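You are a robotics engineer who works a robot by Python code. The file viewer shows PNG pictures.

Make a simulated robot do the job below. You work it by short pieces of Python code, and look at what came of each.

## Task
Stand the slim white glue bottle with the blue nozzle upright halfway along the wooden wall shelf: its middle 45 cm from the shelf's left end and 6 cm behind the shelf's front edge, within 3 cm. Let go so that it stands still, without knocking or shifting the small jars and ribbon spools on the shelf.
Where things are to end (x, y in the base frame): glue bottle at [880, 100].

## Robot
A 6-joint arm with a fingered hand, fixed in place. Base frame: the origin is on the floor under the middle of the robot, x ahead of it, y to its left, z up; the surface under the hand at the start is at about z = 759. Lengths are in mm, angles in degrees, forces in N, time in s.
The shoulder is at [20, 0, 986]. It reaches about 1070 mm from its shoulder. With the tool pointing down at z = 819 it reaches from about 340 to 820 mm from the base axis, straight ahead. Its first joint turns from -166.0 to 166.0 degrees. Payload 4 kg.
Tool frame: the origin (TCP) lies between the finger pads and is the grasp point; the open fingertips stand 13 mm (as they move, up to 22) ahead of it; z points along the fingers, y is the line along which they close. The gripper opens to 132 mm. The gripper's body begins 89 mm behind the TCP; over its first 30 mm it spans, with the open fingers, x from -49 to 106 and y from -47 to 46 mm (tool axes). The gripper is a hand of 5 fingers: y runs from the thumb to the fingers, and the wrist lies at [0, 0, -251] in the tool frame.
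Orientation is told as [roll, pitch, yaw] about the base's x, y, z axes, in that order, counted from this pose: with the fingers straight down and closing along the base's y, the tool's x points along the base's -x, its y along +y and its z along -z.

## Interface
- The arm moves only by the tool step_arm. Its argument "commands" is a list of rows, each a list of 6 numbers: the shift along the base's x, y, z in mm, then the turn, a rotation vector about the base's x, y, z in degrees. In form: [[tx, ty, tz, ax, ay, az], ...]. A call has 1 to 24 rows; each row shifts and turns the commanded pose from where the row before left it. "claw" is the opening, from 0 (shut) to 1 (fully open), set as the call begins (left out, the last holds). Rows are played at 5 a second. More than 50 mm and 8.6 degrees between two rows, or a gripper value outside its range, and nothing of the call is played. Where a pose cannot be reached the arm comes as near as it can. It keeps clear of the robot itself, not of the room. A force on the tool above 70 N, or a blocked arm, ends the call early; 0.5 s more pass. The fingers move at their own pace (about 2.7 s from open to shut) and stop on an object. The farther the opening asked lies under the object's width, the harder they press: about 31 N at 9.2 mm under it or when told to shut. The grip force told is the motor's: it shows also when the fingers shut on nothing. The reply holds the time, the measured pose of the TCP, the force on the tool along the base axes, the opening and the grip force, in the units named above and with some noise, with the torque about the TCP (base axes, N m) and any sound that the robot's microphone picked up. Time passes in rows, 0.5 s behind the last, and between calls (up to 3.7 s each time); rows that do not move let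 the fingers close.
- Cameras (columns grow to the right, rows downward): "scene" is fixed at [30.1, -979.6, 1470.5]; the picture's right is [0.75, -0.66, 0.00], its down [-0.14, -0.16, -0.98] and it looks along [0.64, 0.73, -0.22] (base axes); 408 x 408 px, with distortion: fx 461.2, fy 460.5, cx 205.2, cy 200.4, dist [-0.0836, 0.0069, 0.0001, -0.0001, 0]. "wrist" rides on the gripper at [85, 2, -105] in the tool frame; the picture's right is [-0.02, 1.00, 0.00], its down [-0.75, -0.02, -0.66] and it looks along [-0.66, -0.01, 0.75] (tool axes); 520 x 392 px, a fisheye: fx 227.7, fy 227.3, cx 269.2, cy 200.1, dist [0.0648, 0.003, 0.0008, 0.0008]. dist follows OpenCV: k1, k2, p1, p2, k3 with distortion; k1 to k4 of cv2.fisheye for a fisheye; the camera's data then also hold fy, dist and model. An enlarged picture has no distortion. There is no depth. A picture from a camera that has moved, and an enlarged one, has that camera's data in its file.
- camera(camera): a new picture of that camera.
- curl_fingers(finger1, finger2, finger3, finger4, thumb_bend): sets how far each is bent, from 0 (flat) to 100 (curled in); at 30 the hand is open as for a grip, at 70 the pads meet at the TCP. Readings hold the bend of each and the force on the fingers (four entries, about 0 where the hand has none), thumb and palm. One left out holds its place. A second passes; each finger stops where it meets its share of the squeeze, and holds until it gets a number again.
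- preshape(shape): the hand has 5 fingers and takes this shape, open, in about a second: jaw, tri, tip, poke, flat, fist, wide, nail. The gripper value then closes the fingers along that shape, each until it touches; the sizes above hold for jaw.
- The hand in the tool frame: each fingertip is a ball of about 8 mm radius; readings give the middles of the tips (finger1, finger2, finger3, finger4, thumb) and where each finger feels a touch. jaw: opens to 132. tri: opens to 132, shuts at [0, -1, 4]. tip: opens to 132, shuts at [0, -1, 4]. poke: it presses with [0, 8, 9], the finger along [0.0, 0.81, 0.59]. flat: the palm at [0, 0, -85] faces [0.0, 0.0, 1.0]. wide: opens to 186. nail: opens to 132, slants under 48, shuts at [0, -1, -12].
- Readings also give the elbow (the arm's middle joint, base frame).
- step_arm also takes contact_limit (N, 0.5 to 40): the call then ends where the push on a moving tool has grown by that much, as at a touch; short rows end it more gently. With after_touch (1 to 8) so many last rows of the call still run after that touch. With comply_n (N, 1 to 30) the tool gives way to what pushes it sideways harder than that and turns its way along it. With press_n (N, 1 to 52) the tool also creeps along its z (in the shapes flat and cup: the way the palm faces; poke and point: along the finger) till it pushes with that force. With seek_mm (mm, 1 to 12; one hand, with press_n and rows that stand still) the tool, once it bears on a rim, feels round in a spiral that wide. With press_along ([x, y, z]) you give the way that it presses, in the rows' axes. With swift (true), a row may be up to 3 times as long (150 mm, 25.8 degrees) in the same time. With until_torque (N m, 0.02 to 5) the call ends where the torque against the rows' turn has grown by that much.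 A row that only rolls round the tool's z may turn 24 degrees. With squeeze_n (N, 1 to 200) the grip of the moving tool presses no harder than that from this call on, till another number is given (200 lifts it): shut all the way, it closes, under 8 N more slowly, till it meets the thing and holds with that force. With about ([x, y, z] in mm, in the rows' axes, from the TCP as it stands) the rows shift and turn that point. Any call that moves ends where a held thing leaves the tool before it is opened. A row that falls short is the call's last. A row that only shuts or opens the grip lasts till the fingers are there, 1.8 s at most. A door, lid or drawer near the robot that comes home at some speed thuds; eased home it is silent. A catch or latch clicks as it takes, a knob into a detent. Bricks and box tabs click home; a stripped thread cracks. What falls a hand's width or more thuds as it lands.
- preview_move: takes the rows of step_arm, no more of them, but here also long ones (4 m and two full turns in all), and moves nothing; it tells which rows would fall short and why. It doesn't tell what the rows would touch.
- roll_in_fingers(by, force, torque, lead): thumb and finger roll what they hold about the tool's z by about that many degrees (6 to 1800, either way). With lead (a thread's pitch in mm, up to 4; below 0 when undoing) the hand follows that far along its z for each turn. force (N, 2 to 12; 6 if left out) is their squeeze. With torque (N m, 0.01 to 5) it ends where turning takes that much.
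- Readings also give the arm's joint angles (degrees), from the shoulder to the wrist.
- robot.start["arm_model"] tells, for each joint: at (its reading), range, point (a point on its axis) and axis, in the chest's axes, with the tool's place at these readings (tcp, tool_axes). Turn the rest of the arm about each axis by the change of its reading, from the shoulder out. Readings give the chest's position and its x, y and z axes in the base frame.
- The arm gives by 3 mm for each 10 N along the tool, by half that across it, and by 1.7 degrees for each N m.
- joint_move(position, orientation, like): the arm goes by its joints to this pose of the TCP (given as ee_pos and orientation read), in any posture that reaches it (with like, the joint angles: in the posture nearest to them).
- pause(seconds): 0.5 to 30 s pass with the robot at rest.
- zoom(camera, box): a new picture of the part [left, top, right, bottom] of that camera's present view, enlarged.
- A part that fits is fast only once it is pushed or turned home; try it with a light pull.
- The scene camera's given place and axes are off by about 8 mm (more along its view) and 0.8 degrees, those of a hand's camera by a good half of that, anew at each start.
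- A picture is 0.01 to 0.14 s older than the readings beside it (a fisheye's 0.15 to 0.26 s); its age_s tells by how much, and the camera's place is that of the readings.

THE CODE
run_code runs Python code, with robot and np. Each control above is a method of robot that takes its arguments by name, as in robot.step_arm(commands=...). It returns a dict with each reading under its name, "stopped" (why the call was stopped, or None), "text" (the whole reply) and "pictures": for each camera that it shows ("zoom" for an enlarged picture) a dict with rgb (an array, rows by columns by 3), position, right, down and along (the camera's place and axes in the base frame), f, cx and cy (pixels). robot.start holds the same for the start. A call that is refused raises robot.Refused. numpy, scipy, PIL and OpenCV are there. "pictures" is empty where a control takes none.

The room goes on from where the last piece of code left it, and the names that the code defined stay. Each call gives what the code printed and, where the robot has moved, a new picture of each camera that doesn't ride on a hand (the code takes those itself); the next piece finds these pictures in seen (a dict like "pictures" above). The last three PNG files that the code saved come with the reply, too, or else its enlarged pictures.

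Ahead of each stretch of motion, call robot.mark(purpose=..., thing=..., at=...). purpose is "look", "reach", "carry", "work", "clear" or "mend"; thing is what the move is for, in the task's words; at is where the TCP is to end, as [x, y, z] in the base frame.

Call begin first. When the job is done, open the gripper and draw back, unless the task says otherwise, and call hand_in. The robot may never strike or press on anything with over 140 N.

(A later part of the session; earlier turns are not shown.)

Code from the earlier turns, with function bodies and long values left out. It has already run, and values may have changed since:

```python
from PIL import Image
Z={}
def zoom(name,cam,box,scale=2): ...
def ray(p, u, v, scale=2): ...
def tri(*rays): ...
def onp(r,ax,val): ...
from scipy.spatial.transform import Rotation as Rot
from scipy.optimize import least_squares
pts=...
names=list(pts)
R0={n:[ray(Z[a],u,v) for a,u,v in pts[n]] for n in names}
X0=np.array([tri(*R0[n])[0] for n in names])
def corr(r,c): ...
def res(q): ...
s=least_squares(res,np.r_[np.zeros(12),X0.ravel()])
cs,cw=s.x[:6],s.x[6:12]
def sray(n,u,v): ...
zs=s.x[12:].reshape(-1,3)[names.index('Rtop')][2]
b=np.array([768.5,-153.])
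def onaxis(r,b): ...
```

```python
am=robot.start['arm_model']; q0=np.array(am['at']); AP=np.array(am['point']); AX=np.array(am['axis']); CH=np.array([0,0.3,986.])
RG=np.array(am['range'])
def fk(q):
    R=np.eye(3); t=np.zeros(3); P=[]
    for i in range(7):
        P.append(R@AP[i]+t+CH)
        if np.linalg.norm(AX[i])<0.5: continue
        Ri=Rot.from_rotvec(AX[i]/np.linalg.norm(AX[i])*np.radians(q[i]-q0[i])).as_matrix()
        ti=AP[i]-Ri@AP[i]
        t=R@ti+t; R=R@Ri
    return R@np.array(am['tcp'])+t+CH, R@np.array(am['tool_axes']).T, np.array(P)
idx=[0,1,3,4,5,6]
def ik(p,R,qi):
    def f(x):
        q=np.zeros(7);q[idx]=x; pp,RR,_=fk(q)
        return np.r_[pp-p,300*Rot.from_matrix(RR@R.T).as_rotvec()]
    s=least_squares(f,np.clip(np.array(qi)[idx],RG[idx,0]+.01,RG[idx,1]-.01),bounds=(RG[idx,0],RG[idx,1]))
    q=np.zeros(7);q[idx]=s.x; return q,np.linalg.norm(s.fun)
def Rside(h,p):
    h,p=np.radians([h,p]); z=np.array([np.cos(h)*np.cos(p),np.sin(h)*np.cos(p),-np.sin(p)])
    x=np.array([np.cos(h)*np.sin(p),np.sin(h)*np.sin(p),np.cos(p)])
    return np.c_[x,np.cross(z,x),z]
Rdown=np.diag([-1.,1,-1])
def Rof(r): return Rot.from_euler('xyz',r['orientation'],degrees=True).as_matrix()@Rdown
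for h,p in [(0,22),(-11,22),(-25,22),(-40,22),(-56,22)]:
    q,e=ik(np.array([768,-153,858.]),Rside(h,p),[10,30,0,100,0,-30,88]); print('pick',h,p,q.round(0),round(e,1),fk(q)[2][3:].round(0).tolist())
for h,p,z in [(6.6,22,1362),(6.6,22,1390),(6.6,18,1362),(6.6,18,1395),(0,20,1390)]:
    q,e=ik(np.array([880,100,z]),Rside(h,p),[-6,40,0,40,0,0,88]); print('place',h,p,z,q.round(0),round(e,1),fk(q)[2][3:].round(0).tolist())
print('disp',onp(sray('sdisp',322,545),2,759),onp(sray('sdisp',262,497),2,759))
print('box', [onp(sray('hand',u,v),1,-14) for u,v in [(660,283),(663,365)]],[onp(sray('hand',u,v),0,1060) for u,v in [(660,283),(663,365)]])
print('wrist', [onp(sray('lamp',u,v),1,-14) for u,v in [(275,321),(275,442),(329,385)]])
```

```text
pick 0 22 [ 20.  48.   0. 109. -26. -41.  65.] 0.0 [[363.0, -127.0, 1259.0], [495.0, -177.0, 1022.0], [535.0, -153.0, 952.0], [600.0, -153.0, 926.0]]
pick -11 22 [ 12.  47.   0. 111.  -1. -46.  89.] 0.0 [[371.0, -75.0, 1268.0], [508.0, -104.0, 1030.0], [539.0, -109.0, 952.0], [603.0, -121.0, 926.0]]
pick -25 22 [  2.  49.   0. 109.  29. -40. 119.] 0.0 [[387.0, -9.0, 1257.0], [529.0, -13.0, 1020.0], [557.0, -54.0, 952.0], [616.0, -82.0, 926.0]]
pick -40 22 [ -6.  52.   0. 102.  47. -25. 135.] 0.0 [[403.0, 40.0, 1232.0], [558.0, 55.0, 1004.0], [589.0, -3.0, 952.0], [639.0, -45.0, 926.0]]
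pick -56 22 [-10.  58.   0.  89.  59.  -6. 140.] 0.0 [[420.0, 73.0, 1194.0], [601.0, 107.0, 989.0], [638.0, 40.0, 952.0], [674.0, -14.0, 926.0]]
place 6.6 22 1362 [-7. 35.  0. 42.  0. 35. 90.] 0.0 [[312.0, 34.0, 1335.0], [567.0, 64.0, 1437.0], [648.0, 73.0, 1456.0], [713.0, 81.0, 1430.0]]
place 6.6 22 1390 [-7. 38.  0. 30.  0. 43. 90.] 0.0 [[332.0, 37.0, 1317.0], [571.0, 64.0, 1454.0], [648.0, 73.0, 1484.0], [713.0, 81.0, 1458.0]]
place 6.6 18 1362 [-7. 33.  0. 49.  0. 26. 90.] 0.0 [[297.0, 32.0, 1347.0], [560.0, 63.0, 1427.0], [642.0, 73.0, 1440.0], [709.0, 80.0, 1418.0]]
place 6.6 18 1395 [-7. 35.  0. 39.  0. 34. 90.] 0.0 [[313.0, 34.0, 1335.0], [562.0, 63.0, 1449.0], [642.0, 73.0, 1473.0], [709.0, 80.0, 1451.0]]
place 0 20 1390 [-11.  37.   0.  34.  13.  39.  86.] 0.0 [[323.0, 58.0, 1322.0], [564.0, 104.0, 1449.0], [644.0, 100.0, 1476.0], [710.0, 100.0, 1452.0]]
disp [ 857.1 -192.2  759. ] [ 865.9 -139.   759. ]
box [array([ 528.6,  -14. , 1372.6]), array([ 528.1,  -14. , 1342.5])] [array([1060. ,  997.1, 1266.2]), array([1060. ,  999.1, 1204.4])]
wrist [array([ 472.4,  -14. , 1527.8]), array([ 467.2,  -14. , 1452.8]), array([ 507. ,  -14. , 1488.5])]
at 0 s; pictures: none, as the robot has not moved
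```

```python
H,PIT=-10,22
Rg=Rside(H,PIT); G=np.array([768.5,-153,858.])
pre=G-105*Rg[:,2]+np.array([0,0,15])
robot.mark(purpose='reach',thing='glue bottle',at=G.tolist())
r=robot.preshape(shape='tri'); print(r['text'])
def rows_from(poses):
    rows=[]
    for (p0,R0_),(p1,R1_) in zip(poses[:-1],poses[1:]):
        rows.append(np.r_[p1-p0,np.degrees(Rot.from_matrix(R1_@R0_.T).as_rotvec())].round(3).tolist())
    return rows
P0=np.array([460.4,-13.7,1235.5])
N=24
w=np.ones(N); w[0]=w[-1]=0.6; sN=np.r_[0,np.cumsum(w)/w.sum()]
poses=[]
for s_ in sN:
    Rr=Rside(H*s_,90+(PIT-90)*s_)@Rot.from_euler('z',-180*(1-s_),degrees=True).as_matrix()
    sp=0.5*s_+0.5*(3*s_**2-2*s_**3)
    poses.append((P0+(pre-P0)*sp,Rr))
rows=rows_from(poses); A=np.array(rows)
print(np.linalg.norm(A[:,:3],axis=1).max(),np.linalg.norm(A[:,3:],axis=1).max(),poses[0][1].round(2))
q=q0.copy()
for p_,R_ in poses[::3]:
    q,e=ik(p_,R_,q); print(p_.round(0),q.round(0),round(e,1),fk(q)[2][5].round(0))
print(robot.preview_move(commands=rows)['text'])
zoom('hand2','scene',[0,105,125,230])
```

```text
t: 0.9
ee_pos: [460.4, -13.7, 1235.5]
orientation: [0.1, 0.0, 0.1]
force: [0.3, -0.8, 0.0]
moment: [-0.02, 0.01, -0.01]
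width: 131.7
gripper_force: 0.0
shape: tri
bend: [4.0, 30.0, 30.0, 4.0, 27.0]
finger forces: [0.1, 0.0, 0.0, 0.1, 0.1, 0.0]
fingertips: [[34.5, 100.1, -9.6], [12.3, 74.9, 5.2], [-11.6, 74.1, 4.9], [-34.6, 100.3, -10.2], [0.8, -75.9, 3.6]]
joint angles: [1.8, 5.8, 0.0, 82.1, 0.0, 92.1, -91.8]
elbow: [103.6, -0.8, 1434.7]
chest position: [-0.0, 0.6, 985.9]
chest axes: [[1.0, 0.0, 0.0], [0.0, 1.0, 0.0], [0.0, 0.0, 1.0]]
21.817560473160146 8.696799871217 [[-1.  0.  0.]
 [ 0.  1.  0.]
 [-0.  0. -1.]]
[ 460.  -14. 1236.] [  2.   6.   0.  82.  -0.  92. -92.] 0.0 [ 460.  -14. 1487.]
[ 476.  -23. 1212.] [  3.   3.   0.  90.  -2.  80. -70.] 0.0 [ 443.  -22. 1461.]
[ 502.  -37. 1173.] [  5.   2.   0.  99.  -2.  63. -48.] 0.0 [ 431.  -34. 1414.]
[ 533.  -55. 1125.] [  7.   2.   0. 108.  -2.  45. -25.] 0.0 [ 426.  -48. 1353.]
[ 567.  -75. 1074.] [  9.   6.   0. 116.  -3.  25.  -2.] 0.0 [ 426.  -63. 1282.]
[ 600.  -94. 1022.] [ 11.  12.   0. 122.  -3.   4.  20.] 0.0 [ 431.  -76. 1207.]
[ 631. -112.  975.] [ 13.  19.   0. 126.  -4. -17.  42.] 0.0 [ 436.  -86. 1131.]
[ 657. -127.  936.] [ 14.  28.   0. 128.  -5. -36.  65.] 0.0 [ 441.  -93. 1060.]
[ 673. -136.  912.] [ 14.  35.   0. 129.  -6. -51.  84.] 0.0 [ 443.  -96. 1007.]
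every row is in reach
fingertips at the last pose, as now bent (base frame): [[660.0, -235.0, 949.0], [670.0, -211.0, 922.0], [661.0, -209.0, 900.0], [634.0, -231.0, 884.0], [690.0, -62.0, 912.0]]
hand2 3.16 times; it has an f, cx and cy of its own (408, 408, 3) {'position': array([  30.1, -979.6, 1470.5]), 'right': array([ 0.7522, -0.6589,  0.    ]), 'down': array([-0.1433, -0.1636, -0.9761]), 'along': array([ 0.6431,  0.7342, -0.2175]), 'f': 1457.4, 'cx': 661.9, 'cy': 310.4, 'age_s': 0.085}
at 1 s; pictures: scene, hand2.png
```

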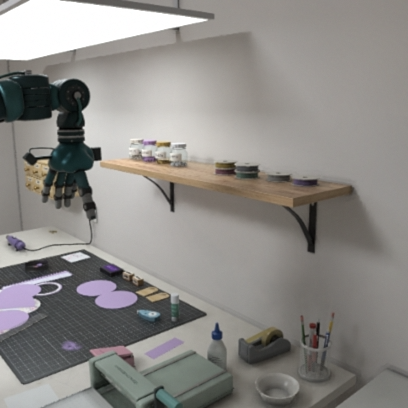

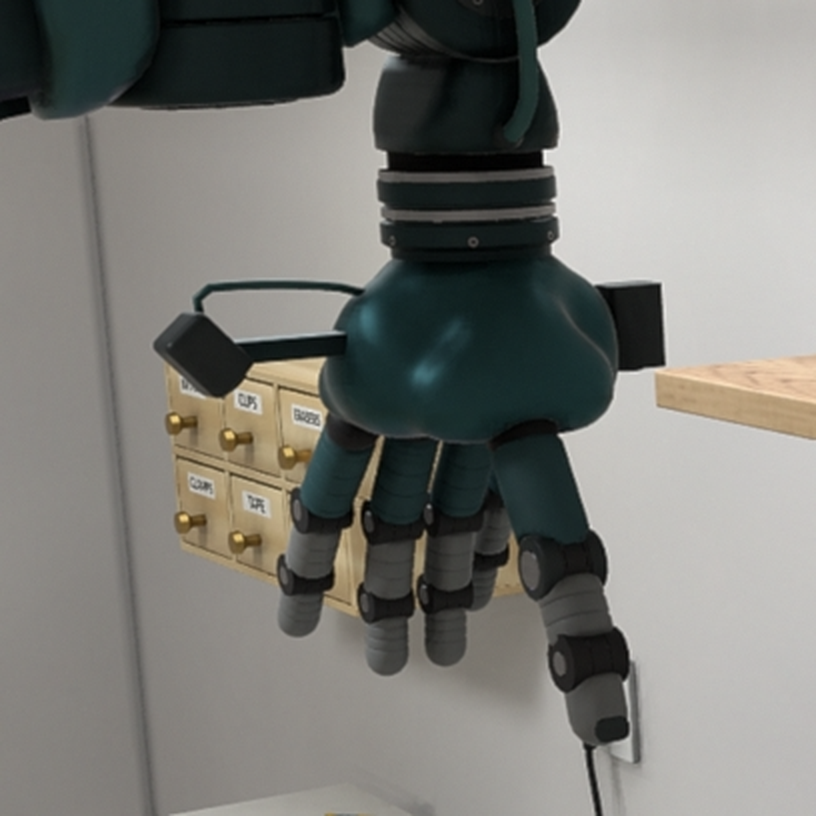

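```python
w=np.ones(N); w[0]=w[-1]=0.8; sN=np.r_[0,np.cumsum(w)/w.sum()]
poses=[]
for s_ in sN:
    Rr=Rside(H*s_,90+(PIT-90)*s_)@Rot.from_euler('z',-180*(1-s_),degrees=True).as_matrix()
    sp=0.5*s_+0.5*(3*s_**2-2*s_**3)
    poses.append((P0+(pre-P0)*sp,Rr))
rows=rows_from(poses); A=np.array(rows); print(np.linalg.norm(A[:,3:],axis=1).max())
r=robot.step_arm(commands=rows,claw=0.58); print(r['text'])
cmd=(pre.copy(),Rg.copy())
print(np.degrees(Rot.from_matrix(Rof(r)@Rg.T).as_rotvec()))
w1=robot.camera(camera='wrist'); Z['w1']=w1['pictures']['wrist']
Image.fromarray(Z['w1']['rgb']).resize((1040,784),Image.LANCZOS).save('w1.png')
zoom('wb1','wrist',[200,60,340,200])
zoom('sb1','scene',[120,260,260,400])
```

```text
8.549209905014616
t: 6.2
ee_pos: [673.1, -135.2, 912.3]
orientation: [0.0, 68.0, 170.2]
force: [-0.1, -0.1, -0.4]
moment: [0.01, 0.03, 0.0]
width: 76.8
gripper_force: 0.1
shape: tri
bend: [2.0, 47.0, 47.0, 2.0, 47.0]
finger forces: [0.0, 0.0, 0.1, 0.0, 0.0, 0.1]
fingertips: [[34.6, 101.2, -10.9], [12.0, 45.9, 4.4], [-11.9, 46.1, 4.5], [-35.7, 100.8, -10.7], [-0.2, -47.5, 2.8]]
joint angles: [13.7, 34.6, 0.0, 128.4, -5.4, -51.0, 84.4]
elbow: [305.7, -66.6, 1339.2]
joints allow a turn about the tool's z of: [90.0, -250.0]
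chest position: [-0.0, 0.6, 985.9]
chest axes: [[1.0, 0.0, 0.0], [0.0, 1.0, 0.0], [0.0, 0.0, 1.0]]
[-1.40846156e-15 -4.04183513e-15  2.00000000e-01]
wb1 3.23 times; it has an f, cx and cy of its own (520, 520, 3) {'position': array([ 607.6, -126.4, 1030.8]), 'right': array([-0.1815, -0.9832, -0.0194]), 'down': array([-0.8747,  0.1704, -0.4537]), 'along': array([ 0.4494, -0.0654, -0.8909]), 'f': 734.9, 'cx': 256.7, 'cy': 520.2, 'age_s': 0.21}
sb1 2.83 times; it has an f, cx and cy of its own (408, 408, 3) {'position': array([  30.1, -979.6, 1470.5]), 'right': array([ 0.7522, -0.6589,  0.    ]), 'down': array([-0.1433, -0.1636, -0.9761]), 'along': array([ 0.6431,  0.7342, -0.2175]), 'f': 1307.3, 'cx': 248.0, 'cy': -169.7, 'age_s': 0.087}
at 6 s; pictures: scene, w1.png, wb1.png, sb1.png
```

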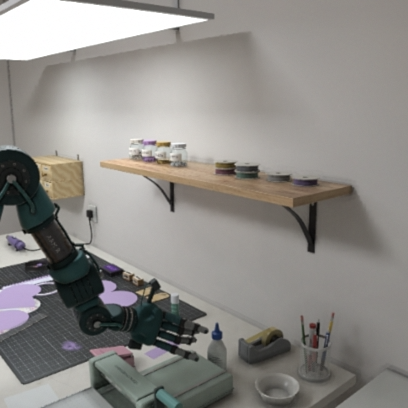

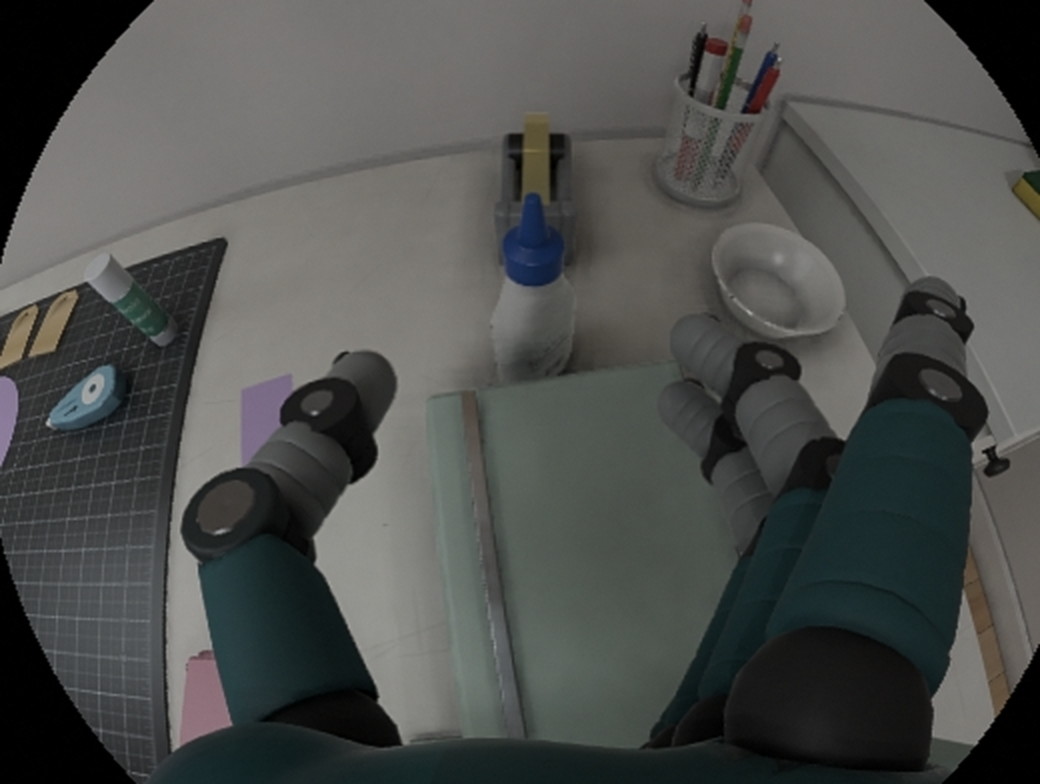

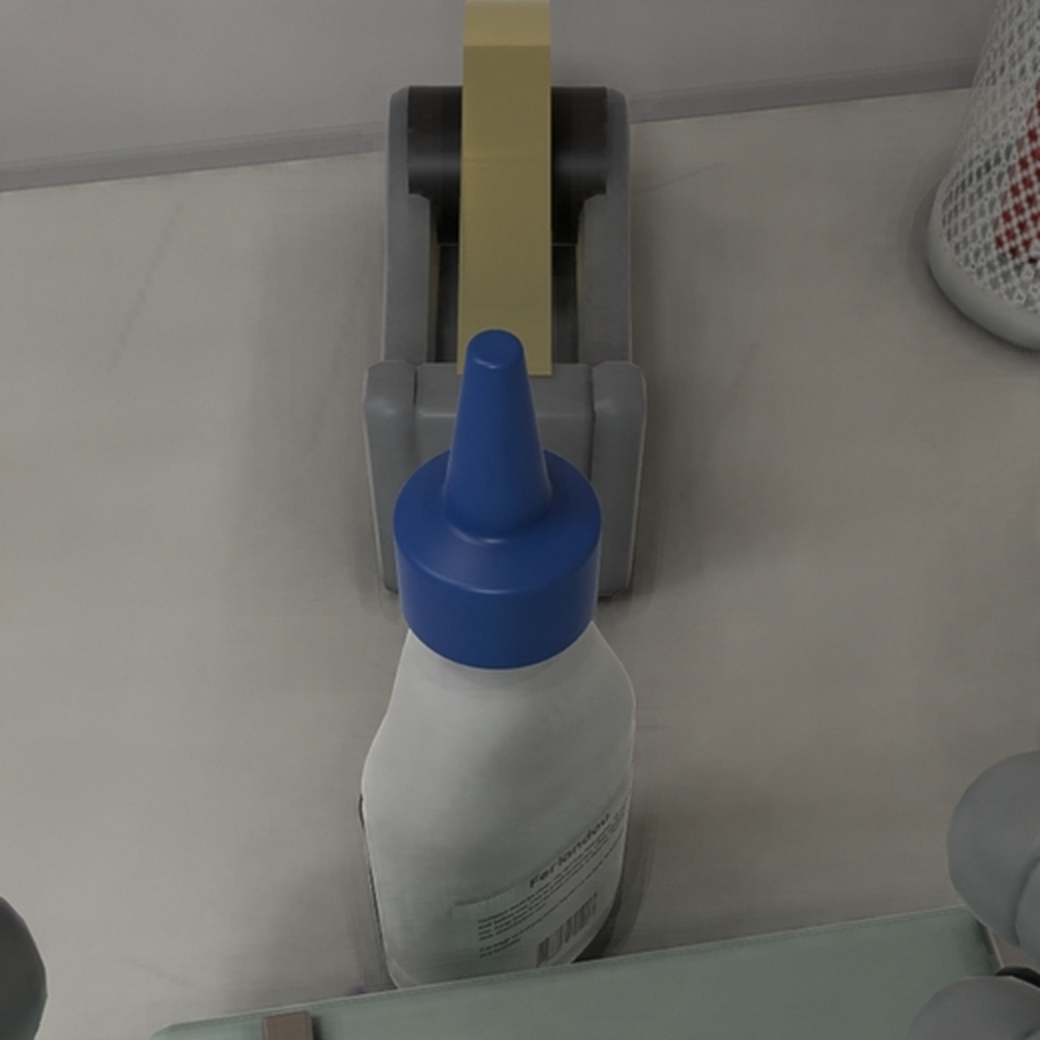

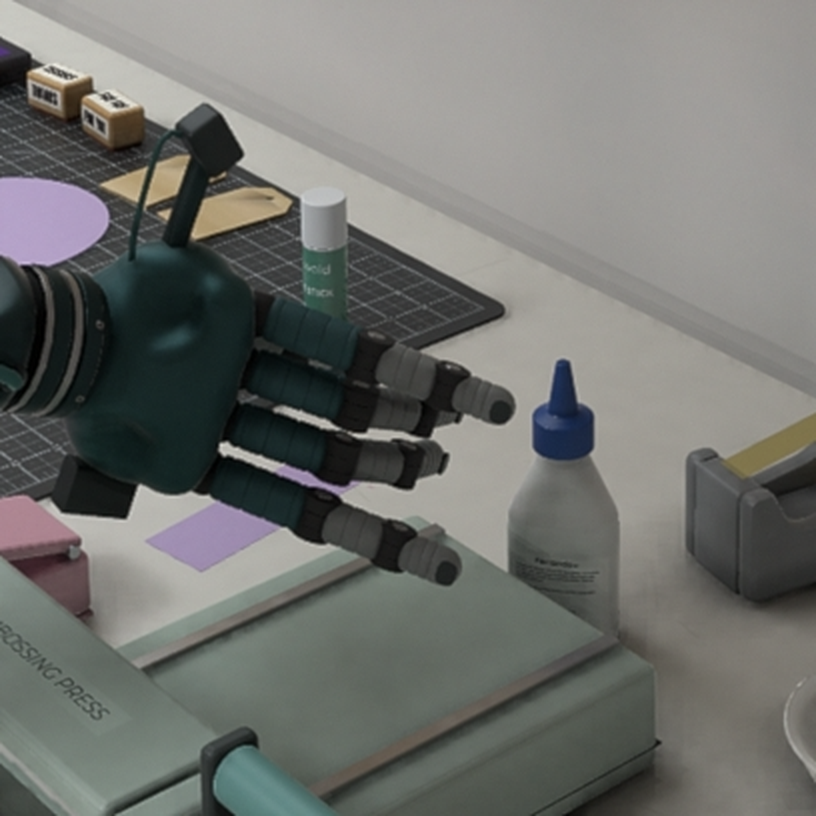

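```python
r1=r
zoom('wf1','wrist',[150,110,390,270])
zoom('wp1','wrist',[30,100,170,240])
zoom('sf1','scene',[160,305,230,375])
```

```text
wf1 1.91 times; it has an f, cx and cy of its own (520, 520, 3) {'position': array([ 607.6, -126.4, 1030.8]), 'right': array([-0.1815, -0.9832, -0.0194]), 'down': array([-0.8747,  0.1704, -0.4537]), 'along': array([ 0.4494, -0.0654, -0.8909]), 'f': 435.2, 'cx': 257.8, 'cy': 283.2, 'age_s': 0.21}
wp1 1.95 times; it has an f, cx and cy of its own (520, 520, 3) {'position': array([ 607.6, -126.4, 1030.8]), 'right': array([-0.1815, -0.9832, -0.0194]), 'down': array([-0.8747,  0.1704, -0.4537]), 'along': array([ 0.4494, -0.0654, -0.8909]), 'f': 444.3, 'cx': 724.7, 'cy': 355.1, 'age_s': 0.21}
sf1 5.67 times; it has an f, cx and cy of its own (408, 408, 3) {'position': array([  30.1, -979.6, 1470.5]), 'right': array([ 0.7522, -0.6589,  0.    ]), 'down': array([-0.1433, -0.1636, -0.9761]), 'along': array([ 0.6431,  0.7342, -0.2175]), 'f': 2616.1, 'cx': 262.5, 'cy': -597.0, 'age_s': 0.087}
at 6 s; pictures: wf1.png, wp1.png, sf1.png
```

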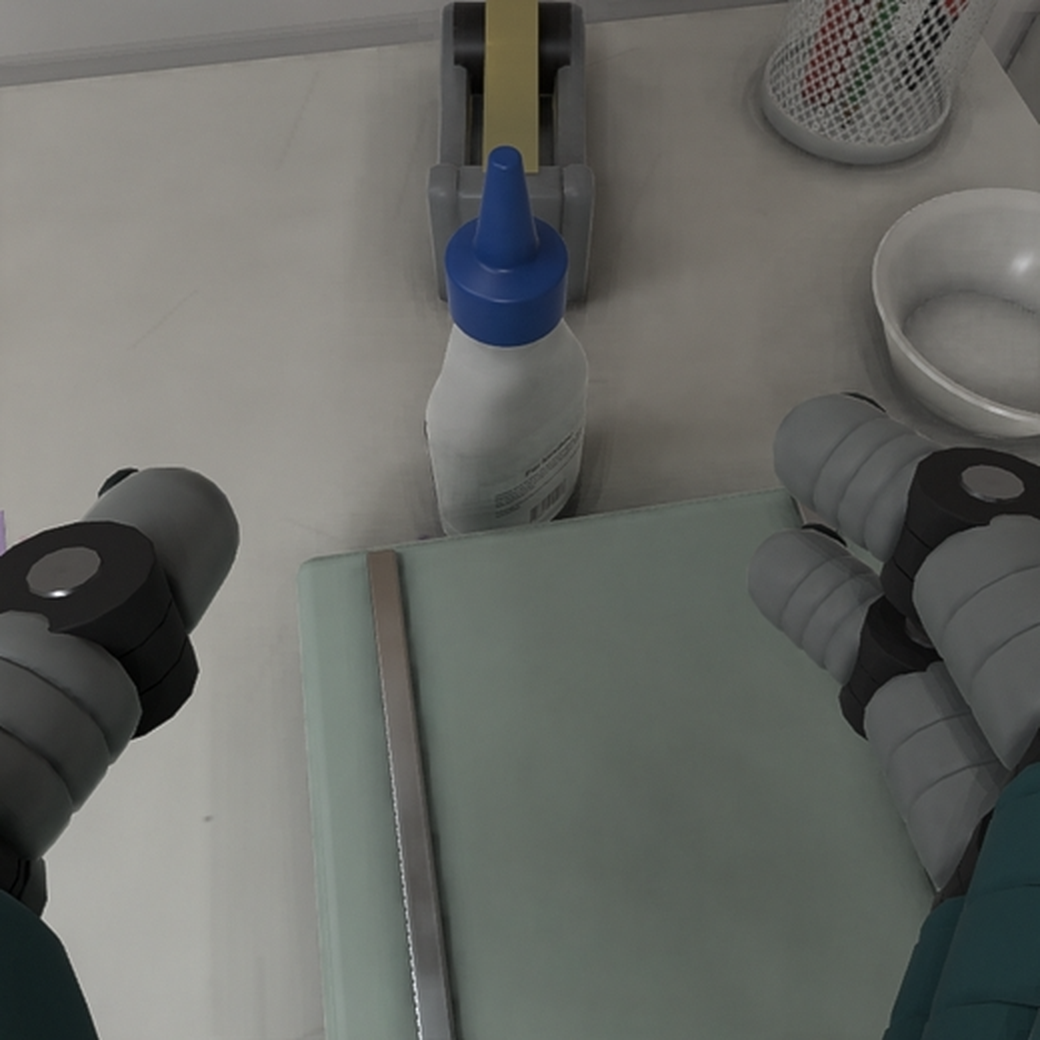

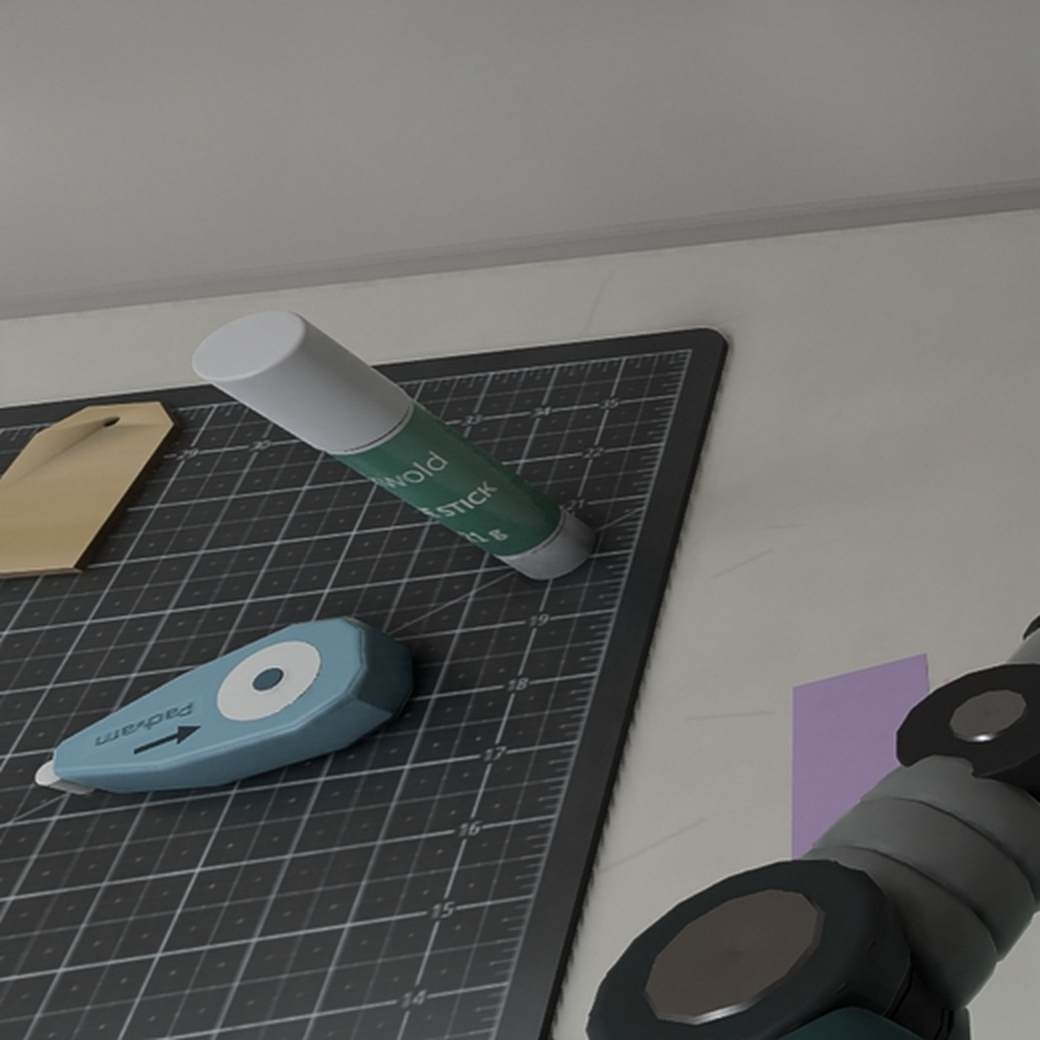

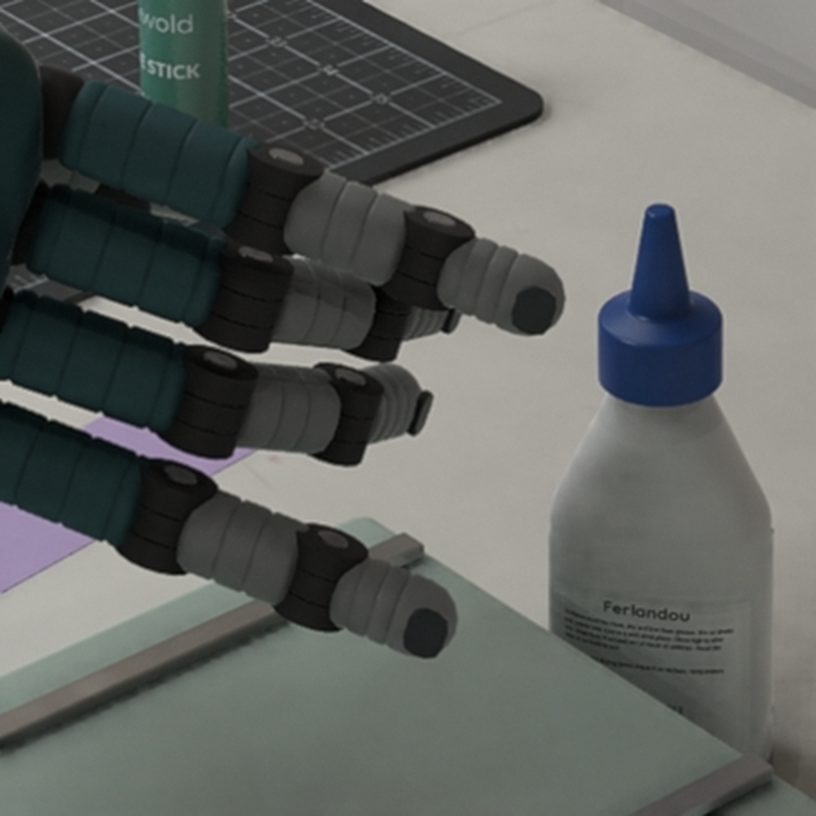

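```python
pts['tip']+=[('wb1',494,349)]
pts['captop']=[('sb',406,239),('wb',468,481),('wb1',498,519)]
pts['rail+']+=[('wf1',381,552)]
pts['p1']+=[('wp1',793,687)]; pts['p2']+=[('wp1',926,654)]
pts['stick']+=[('wp1',249,345)]
pts['grid']=[('sf1',501,102),('wp1',692,350)]
names=list(pts)
def iswrist(n): return n[0]=='w'
def cray(n,u,v,cs,cw):
    p=Z[n]; o,d=ray(p,u,v)
    if iswrist(n):
        C=np.c_[p['right'],p['down'],p['along']]
        return o+C@cw[:3], Rot.from_rotvec(C@np.radians(cw[3:])).apply(d)
    return corr((o,d),cs)
T0=(np.array([460.4,-13.7,1235.5]),Rof(robot.start)); T1=(np.array(r1['ee_pos']),Rof(r1))
def tw(T,x): return T[0]+T[1]@np.array(x,float)
known=[('sf1',528,297,tw(T1,[35,101,-10.8]),1.0),('sf1',419,621,tw(T1,[-35.3,101,-10.8]),1.0),
('hand',327,663,tw(T0,[35.3,74.3,5]),1.0),('hand',387,655,tw(T0,[12,74.3,5]),1.0),('hand',446,645,tw(T0,[-11.8,74.3,5]),1.0),('hand',502,636,tw(T0,[-35.2,74.3,5]),1.0),
('wf1',829,445,tw(T1,[11.9,46,4.5]),1.0),('wf1',793,572,tw(T1,[-11.9,46,4.5]),1.0),('wf1',176,528,tw(T1,[0,-47.5,2.8]),1.0)]
X0=np.array([tri(*[ray(Z[a],u,v) for a,u,v in pts[n]])[0] for n in names])
def res(q,show=False):
    cs,cw=q[:6],q[6:12]; X=dict(zip(names,q[12:].reshape(-1,3))); e=[]
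    e+=list(cs[:3]/8)+list(cs[3:]/0.6)+list(cw[:3]/4.5)+list(cw[3:]/0.45)
    for n in names:
        for a,u,v in pts[n]:
            o,d=cray(a,u,v,cs,cw); vv=X[n]-o; L=np.linalg.norm(vv); sg=np.hypot(0.5,L*(0.002 if iswrist(a) else 0.0005)); c=np.cross(vv,d); e+=list(c/sg)
            if show: print(n,a,round(np.linalg.norm(c),1),end='; ')
    for a,u,v,P,sg in known:
        o,d=cray(a,u,v,cs,cw); c=np.cross(P-o,d); e+=list(c/sg)
        if show: print('k',a,round(np.linalg.norm(c),1),end='; ')
    for n in ['p2','p3','p4']: e.append((X[n][2]-X['p1'][2])/0.5)
    e.append((X['p1'][2]-759)/6)
    e.append((X['Rtop'][2]-X['Ltop'][2])/0.5); e.append((X['Rbot'][2]-X['Lbot'][2])/0.5)
    for n,y in [('Rtop',-350),('Rbot',-350),('Ltop',550),('Lbot',550)]:
        e.append((X[n][0]-820)/3); e.append((X[n][1]-y)/3)
    return np.array(e)
s=least_squares(res,np.r_[np.zeros(12),X0.ravel()]); res(s.x,True)
cs,cw=s.x[:6],s.x[6:12]; print('\n',cs.round(2),cw.round(2),s.cost)
XX=dict(zip(names,s.x[12:].reshape(-1,3)))
for n in names: print(n,XX[n].round(1))
b=(XX['tip'][:2]+XX['captop'][:2])/2
for nm,u,v in [('capTL',345,238),('capTR',468,238),('capBL',345,295),('capBR',468,293),('shL',297,425),('shR',518,440)]:
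    print(nm,onaxis(sray('sb',u,v),b))
```

```text
tip sb 1.1; tip wb 2.2; tip wb1 1.3; captop sb 0.8; captop wb 2.4; captop wb1 1.1; rail+ sb 0.7; rail+ wb 1.3; rail+ wf1 0.8; rail- sb 0.3; rail- wb 1.0; Rtop sr 0.5; Rtop wr 0.6; Rbot sr 0.3; Rbot wr 0.3; Ltop sh 0.9; Ltop wl 1.7; Lbot sh 0.7; Lbot wl 1.3; p1 smach 1.1; p1 wmach 1.5; p1 wp1 1.3; p2 smach 0.7; p2 wmach 0.6; p2 wp1 0.8; p3 smach 0.2; p3 wmach 0.3; p4 smach 0.2; p4 wmach 0.3; stick smach 0.9; stick wmach 2.7; stick wp1 2.0; br+ smach 0.9; br+ wmach 1.7; br- smach 0.1; br- wmach 0.3; grid sf1 1.3; grid wp1 1.8; k sf1 0.7; k sf1 1.0; k hand 0.3; k hand 0.6; k hand 0.7; k hand 1.3; k wf1 0.8; k wf1 1.2; k wf1 0.8; 
 [-11.4   -3.7   -3.06   0.6   -0.41   0.62] [ 1.08 -1.48 12.13 -0.19  0.15 -0.17] 33.934067891248034
tip [ 769.7 -152.3  899.4]
captop [ 770.4 -152.2  871.5]
rail+ [ 730.3 -109.4  812.5]
rail- [ 730.6 -230.9  812.6]
Rtop [ 819.7 -348.6 1262.1]
Rbot [ 819.9 -349.4 1241.7]
Ltop [ 821.   551.5 1262.2]
Lbot [ 820.8  551.3 1241.9]
p1 [793.2  66.4 760.5]
p2 [798.3  24.2 760.5]
p3 [666.6  47.3 760.5]
p4 [672.1   5.7 760.5]
stick [861.7 154.7 856.7]
br+ [452.3 -76.9 873.7]
br- [ 450.6 -262.5  872.8]
grid [959.1 126.1 767.2]
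capTL [ 759.7 -143.2  872.6]
capTR [ 781.  -162.4  873. ]
capBL [ 759.8 -143.2  858.1]
capBR [ 781.1 -162.5  859. ]
shL [ 751.2 -135.9  824.8]
shR [ 789.7 -170.8  821.7]
at 6 s; pictures: none, as the robot has not moved
```

```python
def ease(n):
    t=np.linspace(0,1,n+1); return 3*t**2-2*t**3
def line(p1,R1,n):
    p0,R0_=cmd; rv=Rot.from_matrix(R1@R0_.T).as_rotvec()
    return rows_from([(p0+(p1-p0)*s_,Rot.from_rotvec(rv*s_).as_matrix()@R0_) for s_ in ease(n)])
G=np.array([766.7,-151.9,857.])
robot.mark(purpose='reach',thing='glue bottle',at=G.tolist())
r=robot.step_arm(commands=line(G,Rg,8)); print(r['text']); cmd=(G.copy(),Rg.copy()); r2=r
zoom('wf2','wrist',[150,100,390,290])
zoom('sf2','scene',[175,305,255,385])
```

```text
t: 8.1
ee_pos: [767.9, -152.3, 856.1]
orientation: [0.5, 67.9, 170.4]
force: [0.2, -0.3, 0.1]
moment: [0.01, 0.0, -0.01]
width: 76.8
gripper_force: 0.1
shape: tri
bend: [2.0, 47.0, 47.0, 2.0, 47.0]
finger forces: [0.0, 0.1, 0.0, 0.1, 0.0, 0.1]
fingertips: [[34.6, 101.2, -10.9], [12.0, 45.9, 4.4], [-11.9, 46.1, 4.5], [-35.7, 100.8, -10.7], [-0.2, -47.5, 2.8]]
joint angles: [12.7, 46.9, 0.0, 111.2, -3.5, -46.0, 86.3]
elbow: [374.2, -80.2, 1268.0]
joints allow a turn about the tool's z of: [80.0, -260.0]
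chest position: [-0.0, 0.6, 985.9]
chest axes: [[1.0, 0.0, 0.0], [0.0, 1.0, 0.0], [0.0, 0.0, 1.0]]
wf2 1.89 times; it has an f, cx and cy of its own (520, 520, 3) {'position': array([ 701.7, -142.5,  973.9]), 'right': array([-0.1817, -0.9832, -0.0171]), 'down': array([-0.8761,  0.1698, -0.4512]), 'along': array([ 0.4466, -0.067 , -0.8922]), 'f': 430.2, 'cx': 257.9, 'cy': 272.0, 'age_s': 0.21}
sf2 4.95 times; it has an f, cx and cy of its own (408, 408, 3) {'position': array([  30.1, -979.6, 1470.5]), 'right': array([ 0.7522, -0.6589,  0.    ]), 'down': array([-0.1433, -0.1636, -0.9761]), 'along': array([ 0.6431,  0.7342, -0.2175]), 'f': 2285.0, 'cx': 154.3, 'cy': -521.4, 'age_s': 0.053}
at 8 s; pictures: scene, wf2.png, sf2.png
```

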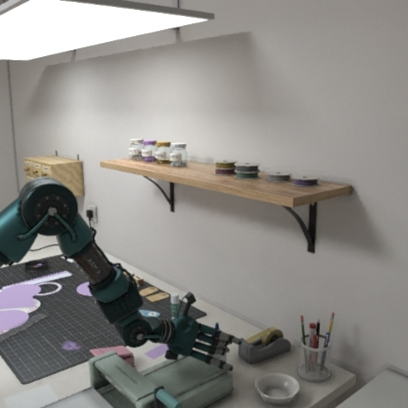

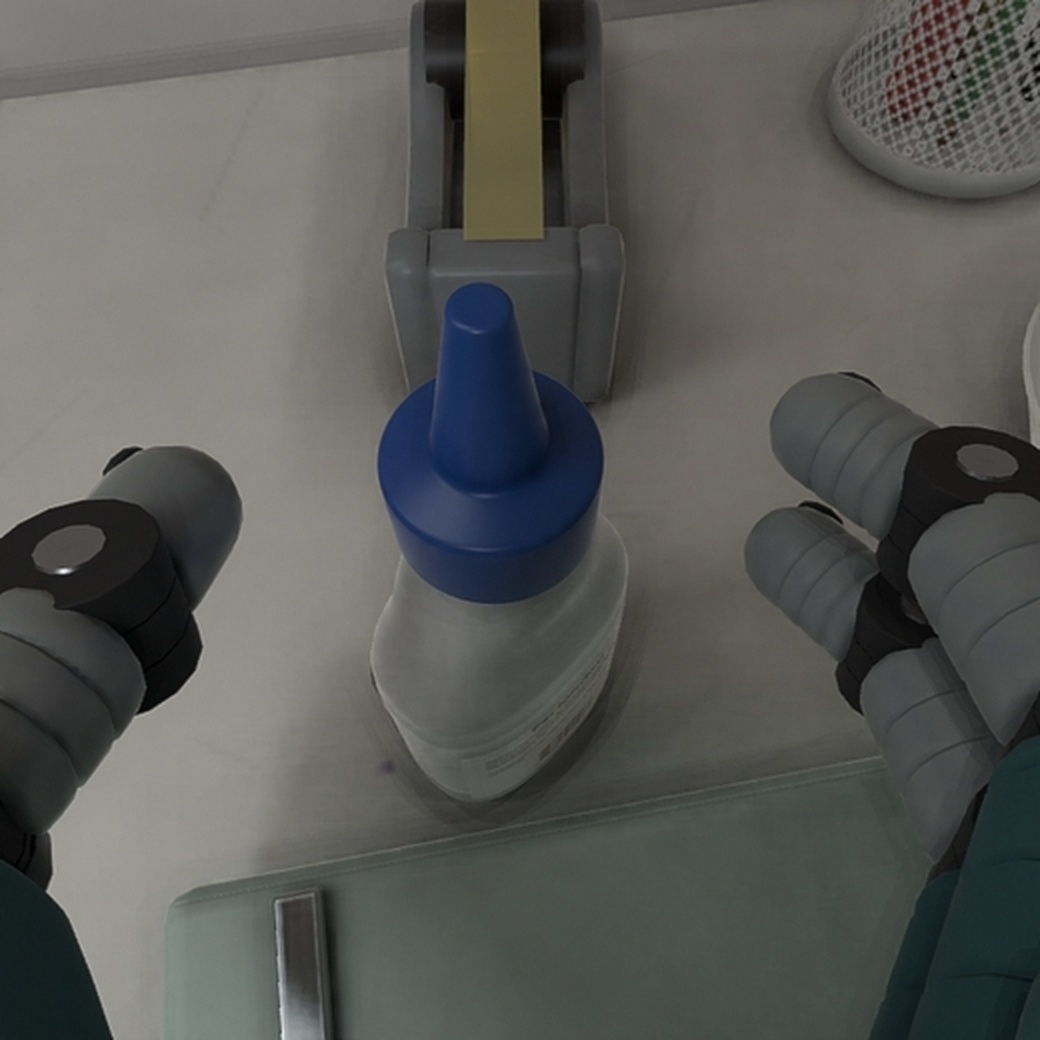

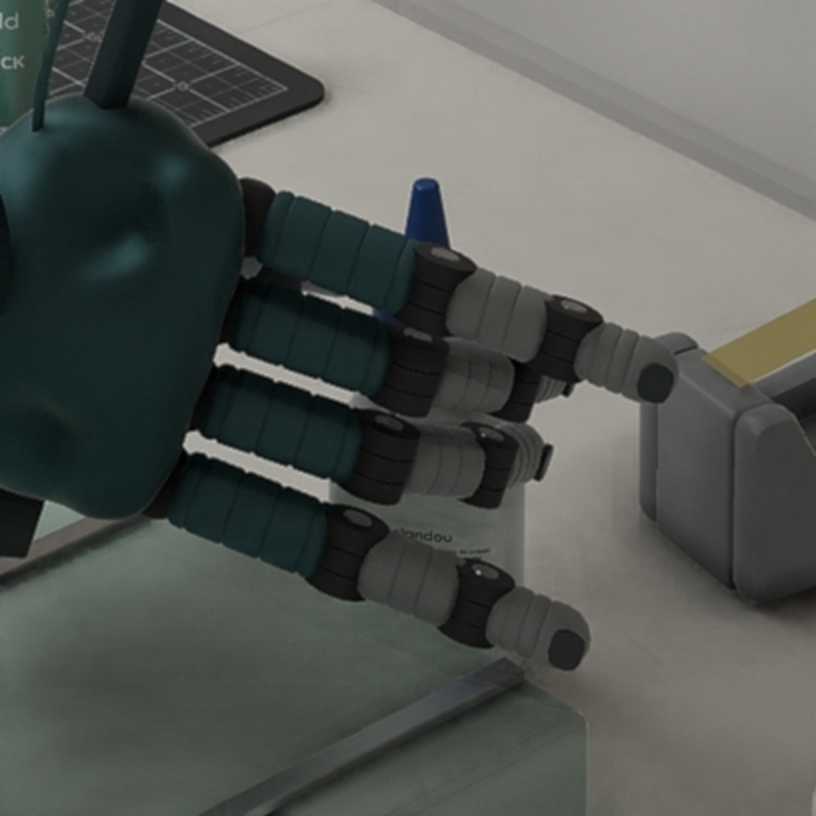

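```python
pts['tip']+=[('wf2',480,309)]; pts['captop']+=[('wf2',491,461)]; pts['rail+']+=[('wf2',298,895)]
T2=(np.array(r2['ee_pos']),Rof(r2))
known+=[('sf2',644,368,tw(T2,[35,101,-10.8]),1.0),('sf2',556,636,tw(T2,[-35.3,101,-10.8]),1.0)]
s=least_squares(res,s.x); res(s.x,True)
cs,cw=s.x[:6],s.x[6:12]; print('\n',cs.round(2),cw.round(2),s.cost)
XX=dict(zip(names,s.x[12:].reshape(-1,3)))
for n in ['tip','captop','rail+','Rtop','Ltop','p1']: print(n,XX[n].round(1))
for t in ([11.9,22,4.5],[-11.9,22,4.5],[0,-23,2.8]): print(tw(T2,t).round(1))
print('cap in tool',(T2[1].T@(XX['captop']-T2[0])).round(1))
```

```text
tip sb 1.6; tip wb 3.0; tip wb1 0.7; tip wf2 1.2; captop sb 1.5; captop wb 3.4; captop wb1 0.5; captop wf2 1.4; rail+ sb 1.0; rail+ wb 1.7; rail+ wf1 0.9; rail+ wf2 0.9; rail- sb 0.4; rail- wb 1.4; Rtop sr 0.4; Rtop wr 0.3; Rbot sr 0.2; Rbot wr 0.3; Ltop sh 1.2; Ltop wl 1.8; Lbot sh 1.0; Lbot wl 1.2; p1 smach 1.3; p1 wmach 1.4; p1 wp1 1.6; p2 smach 1.2; p2 wmach 0.5; p2 wp1 1.2; p3 smach 0.2; p3 wmach 0.6; p4 smach 0.2; p4 wmach 0.6; stick smach 1.2; stick wmach 2.6; stick wp1 2.4; br+ smach 0.7; br+ wmach 1.3; br- smach 0.2; br- wmach 0.6; grid sf1 1.3; grid wp1 1.8; k sf1 0.4; k sf1 0.7; k hand 0.4; k hand 0.7; k hand 0.6; k hand 1.1; k wf1 1.3; k wf1 2.0; k wf1 2.5; k sf2 1.3; k sf2 1.6; 
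 [-13.9   -1.37  -4.01   0.61  -0.43   0.45] [ 1.94e+00 -3.21e+00  1.36e+01 -3.80e-01  1.00e-02 -6.00e-02] 56.50039005495687
tip [ 768.6 -152.3  899.3]
captop [ 768.7 -152.2  871.9]
rail+ [ 729.  -110.6  814.2]
Rtop [ 818.7 -348.9 1261.6]
Ltop [ 822.5  550.8 1261.8]
p1 [793.7  65.6 760.8]
[ 772.6 -175.4  865.5]
[ 763.7 -173.9  843.5]
[ 774.5 -130.1  855. ]
cap in tool [15.  -0.1 -5.3]
at 8 s; pictures: none, as the robot has not moved
```

```python
G2=G+np.array([-2.2,0.4,0.3])
robot.mark(purpose='reach',thing='glue bottle',at=G2.tolist())
r=robot.step_arm(commands=[[-2.2,0.4,0.3,0,0,0]]+[[0]*6]*6,claw=0,squeeze_n=14); print(r['text']); cmd=(G2.copy(),Rg.copy()); r3=r
zoom('wf3','wrist',[150,100,390,290])
zoom('sf3','scene',[175,305,255,385])
```

```text
t: 10.0
ee_pos: [765.7, -150.5, 856.8]
orientation: [0.6, 67.9, 170.5]
force: [0.2, 0.5, -0.3]
mean force: [-0.08, -0.09, -0.05]
moment: [0.0, 0.03, 0.02]
width: 35.4
gripper_force: 0.0
shape: tri
bend: [2.0, 61.0, 61.0, 2.0, 57.0]
finger forces: [0.0, 0.0, 0.0, 0.1, 0.0, 0.0]
fingertips: [[34.6, 101.2, -10.9], [12.4, 23.6, 5.2], [-12.2, 22.6, 4.8], [-35.7, 100.8, -10.7], [0.0, -32.2, 3.8]]
joint angles: [12.7, 46.7, 0.0, 111.6, -3.5, -46.2, 86.3]
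elbow: [372.4, -79.5, 1268.8]
joints allow a turn about the tool's z of: [80.0, -260.0]
chest position: [-0.0, 0.6, 985.9]
chest axes: [[1.0, 0.0, 0.0], [0.0, 1.0, 0.0], [0.0, 0.0, 1.0]]
wf3 1.89 times; it has an f, cx and cy of its own (520, 520, 3) {'position': array([ 698.8, -142.5,  975.4]), 'right': array([-0.1812, -0.9833, -0.0163]), 'down': array([-0.8756,  0.1688, -0.4526]), 'along': array([ 0.4477, -0.0678, -0.8916]), 'f': 430.2, 'cx': 257.9, 'cy': 272.0, 'age_s': 0.237}
sf3 4.95 times; it has an f, cx and cy of its own (408, 408, 3) {'position': array([  30.1, -979.6, 1470.5]), 'right': array([ 0.7522, -0.6589,  0.    ]), 'down': array([-0.1433, -0.1636, -0.9761]), 'along': array([ 0.6431,  0.7342, -0.2175]), 'f': 2285.0, 'cx': 154.3, 'cy': -521.4, 'age_s': 0.081}
at 10 s; pictures: scene, wf3.png, sf3.png
```

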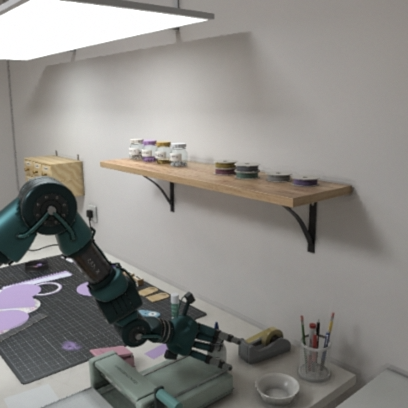

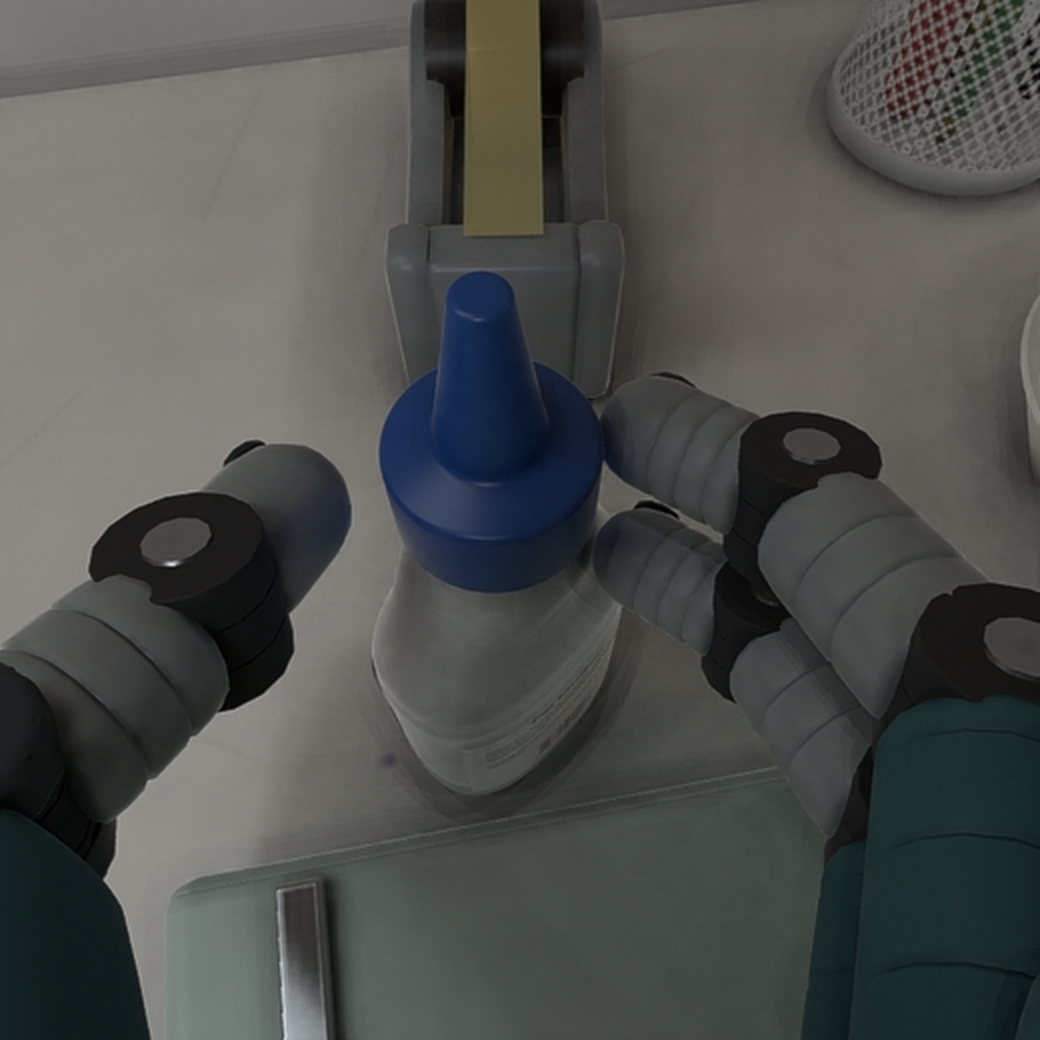

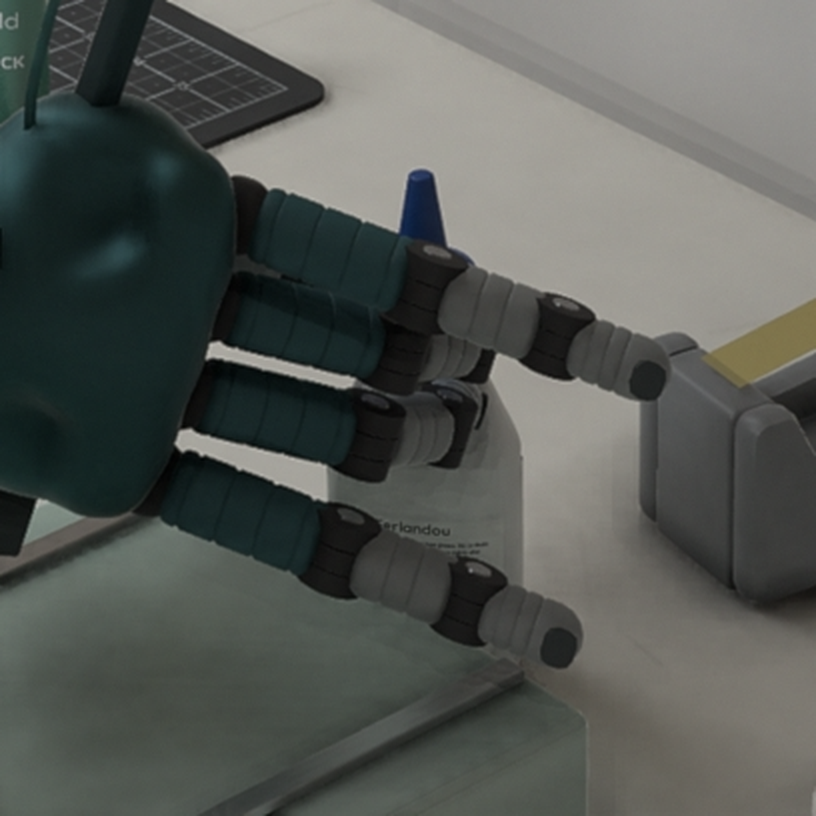

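```python
r=robot.pause(seconds=0.8); print(r['text']); r3=r
zoom('wf3','wrist',[150,100,390,290])
zoom('sf3','scene',[175,305,255,385])
```

```text
t: 11.1
ee_pos: [765.7, -150.4, 856.3]
orientation: [0.6, 67.9, 170.5]
force: [-0.3, -0.1, -0.2]
mean force: [-0.04, -0.23, 0.3]
moment: [-0.01, 0.01, 0.0]
width: 24.6
gripper_force: 13.8
shape: tri
bend: [13.0, 65.0, 65.0, 14.0, 61.0]
finger forces: [0.1, 6.3, 5.4, 0.1, 11.9, 0.0]
fingertips: [[35.3, 91.2, -3.0], [12.4, 17.0, 5.1], [-12.3, 14.9, 4.6], [-34.9, 87.9, -0.8], [-0.2, -25.3, 2.5]]
touch: [-, [11.0, 11.1, 2.3], [-11.7, 10.3, 7.3], -, [2.4, -17.6, 2.5]]
joint angles: [12.7, 46.7, 0.0, 111.6, -3.5, -46.2, 86.3]
elbow: [372.4, -79.5, 1268.8]
chest position: [-0.0, 0.6, 985.9]
chest axes: [[1.0, 0.0, 0.0], [0.0, 1.0, 0.0], [0.0, 0.0, 1.0]]
wf3 1.89 times; it has an f, cx and cy of its own (520, 520, 3) {'position': array([ 698.9, -142.4,  974.9]), 'right': array([-0.181 , -0.9834, -0.0163]), 'down': array([-0.8759,  0.1687, -0.4519]), 'along': array([ 0.4471, -0.0676, -0.8919]), 'f': 430.2, 'cx': 257.9, 'cy': 272.0, 'age_s': 0.207}
sf3 4.95 times; it has an f, cx and cy of its own (408, 408, 3) {'position': array([  30.1, -979.6, 1470.5]), 'right': array([ 0.7522, -0.6589,  0.    ]), 'down': array([-0.1433, -0.1636, -0.9761]), 'along': array([ 0.6431,  0.7342, -0.2175]), 'f': 2285.0, 'cx': 154.3, 'cy': -521.4, 'age_s': 0.084}
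at 11 s; pictures: scene, wf3.png, sf3.png
```

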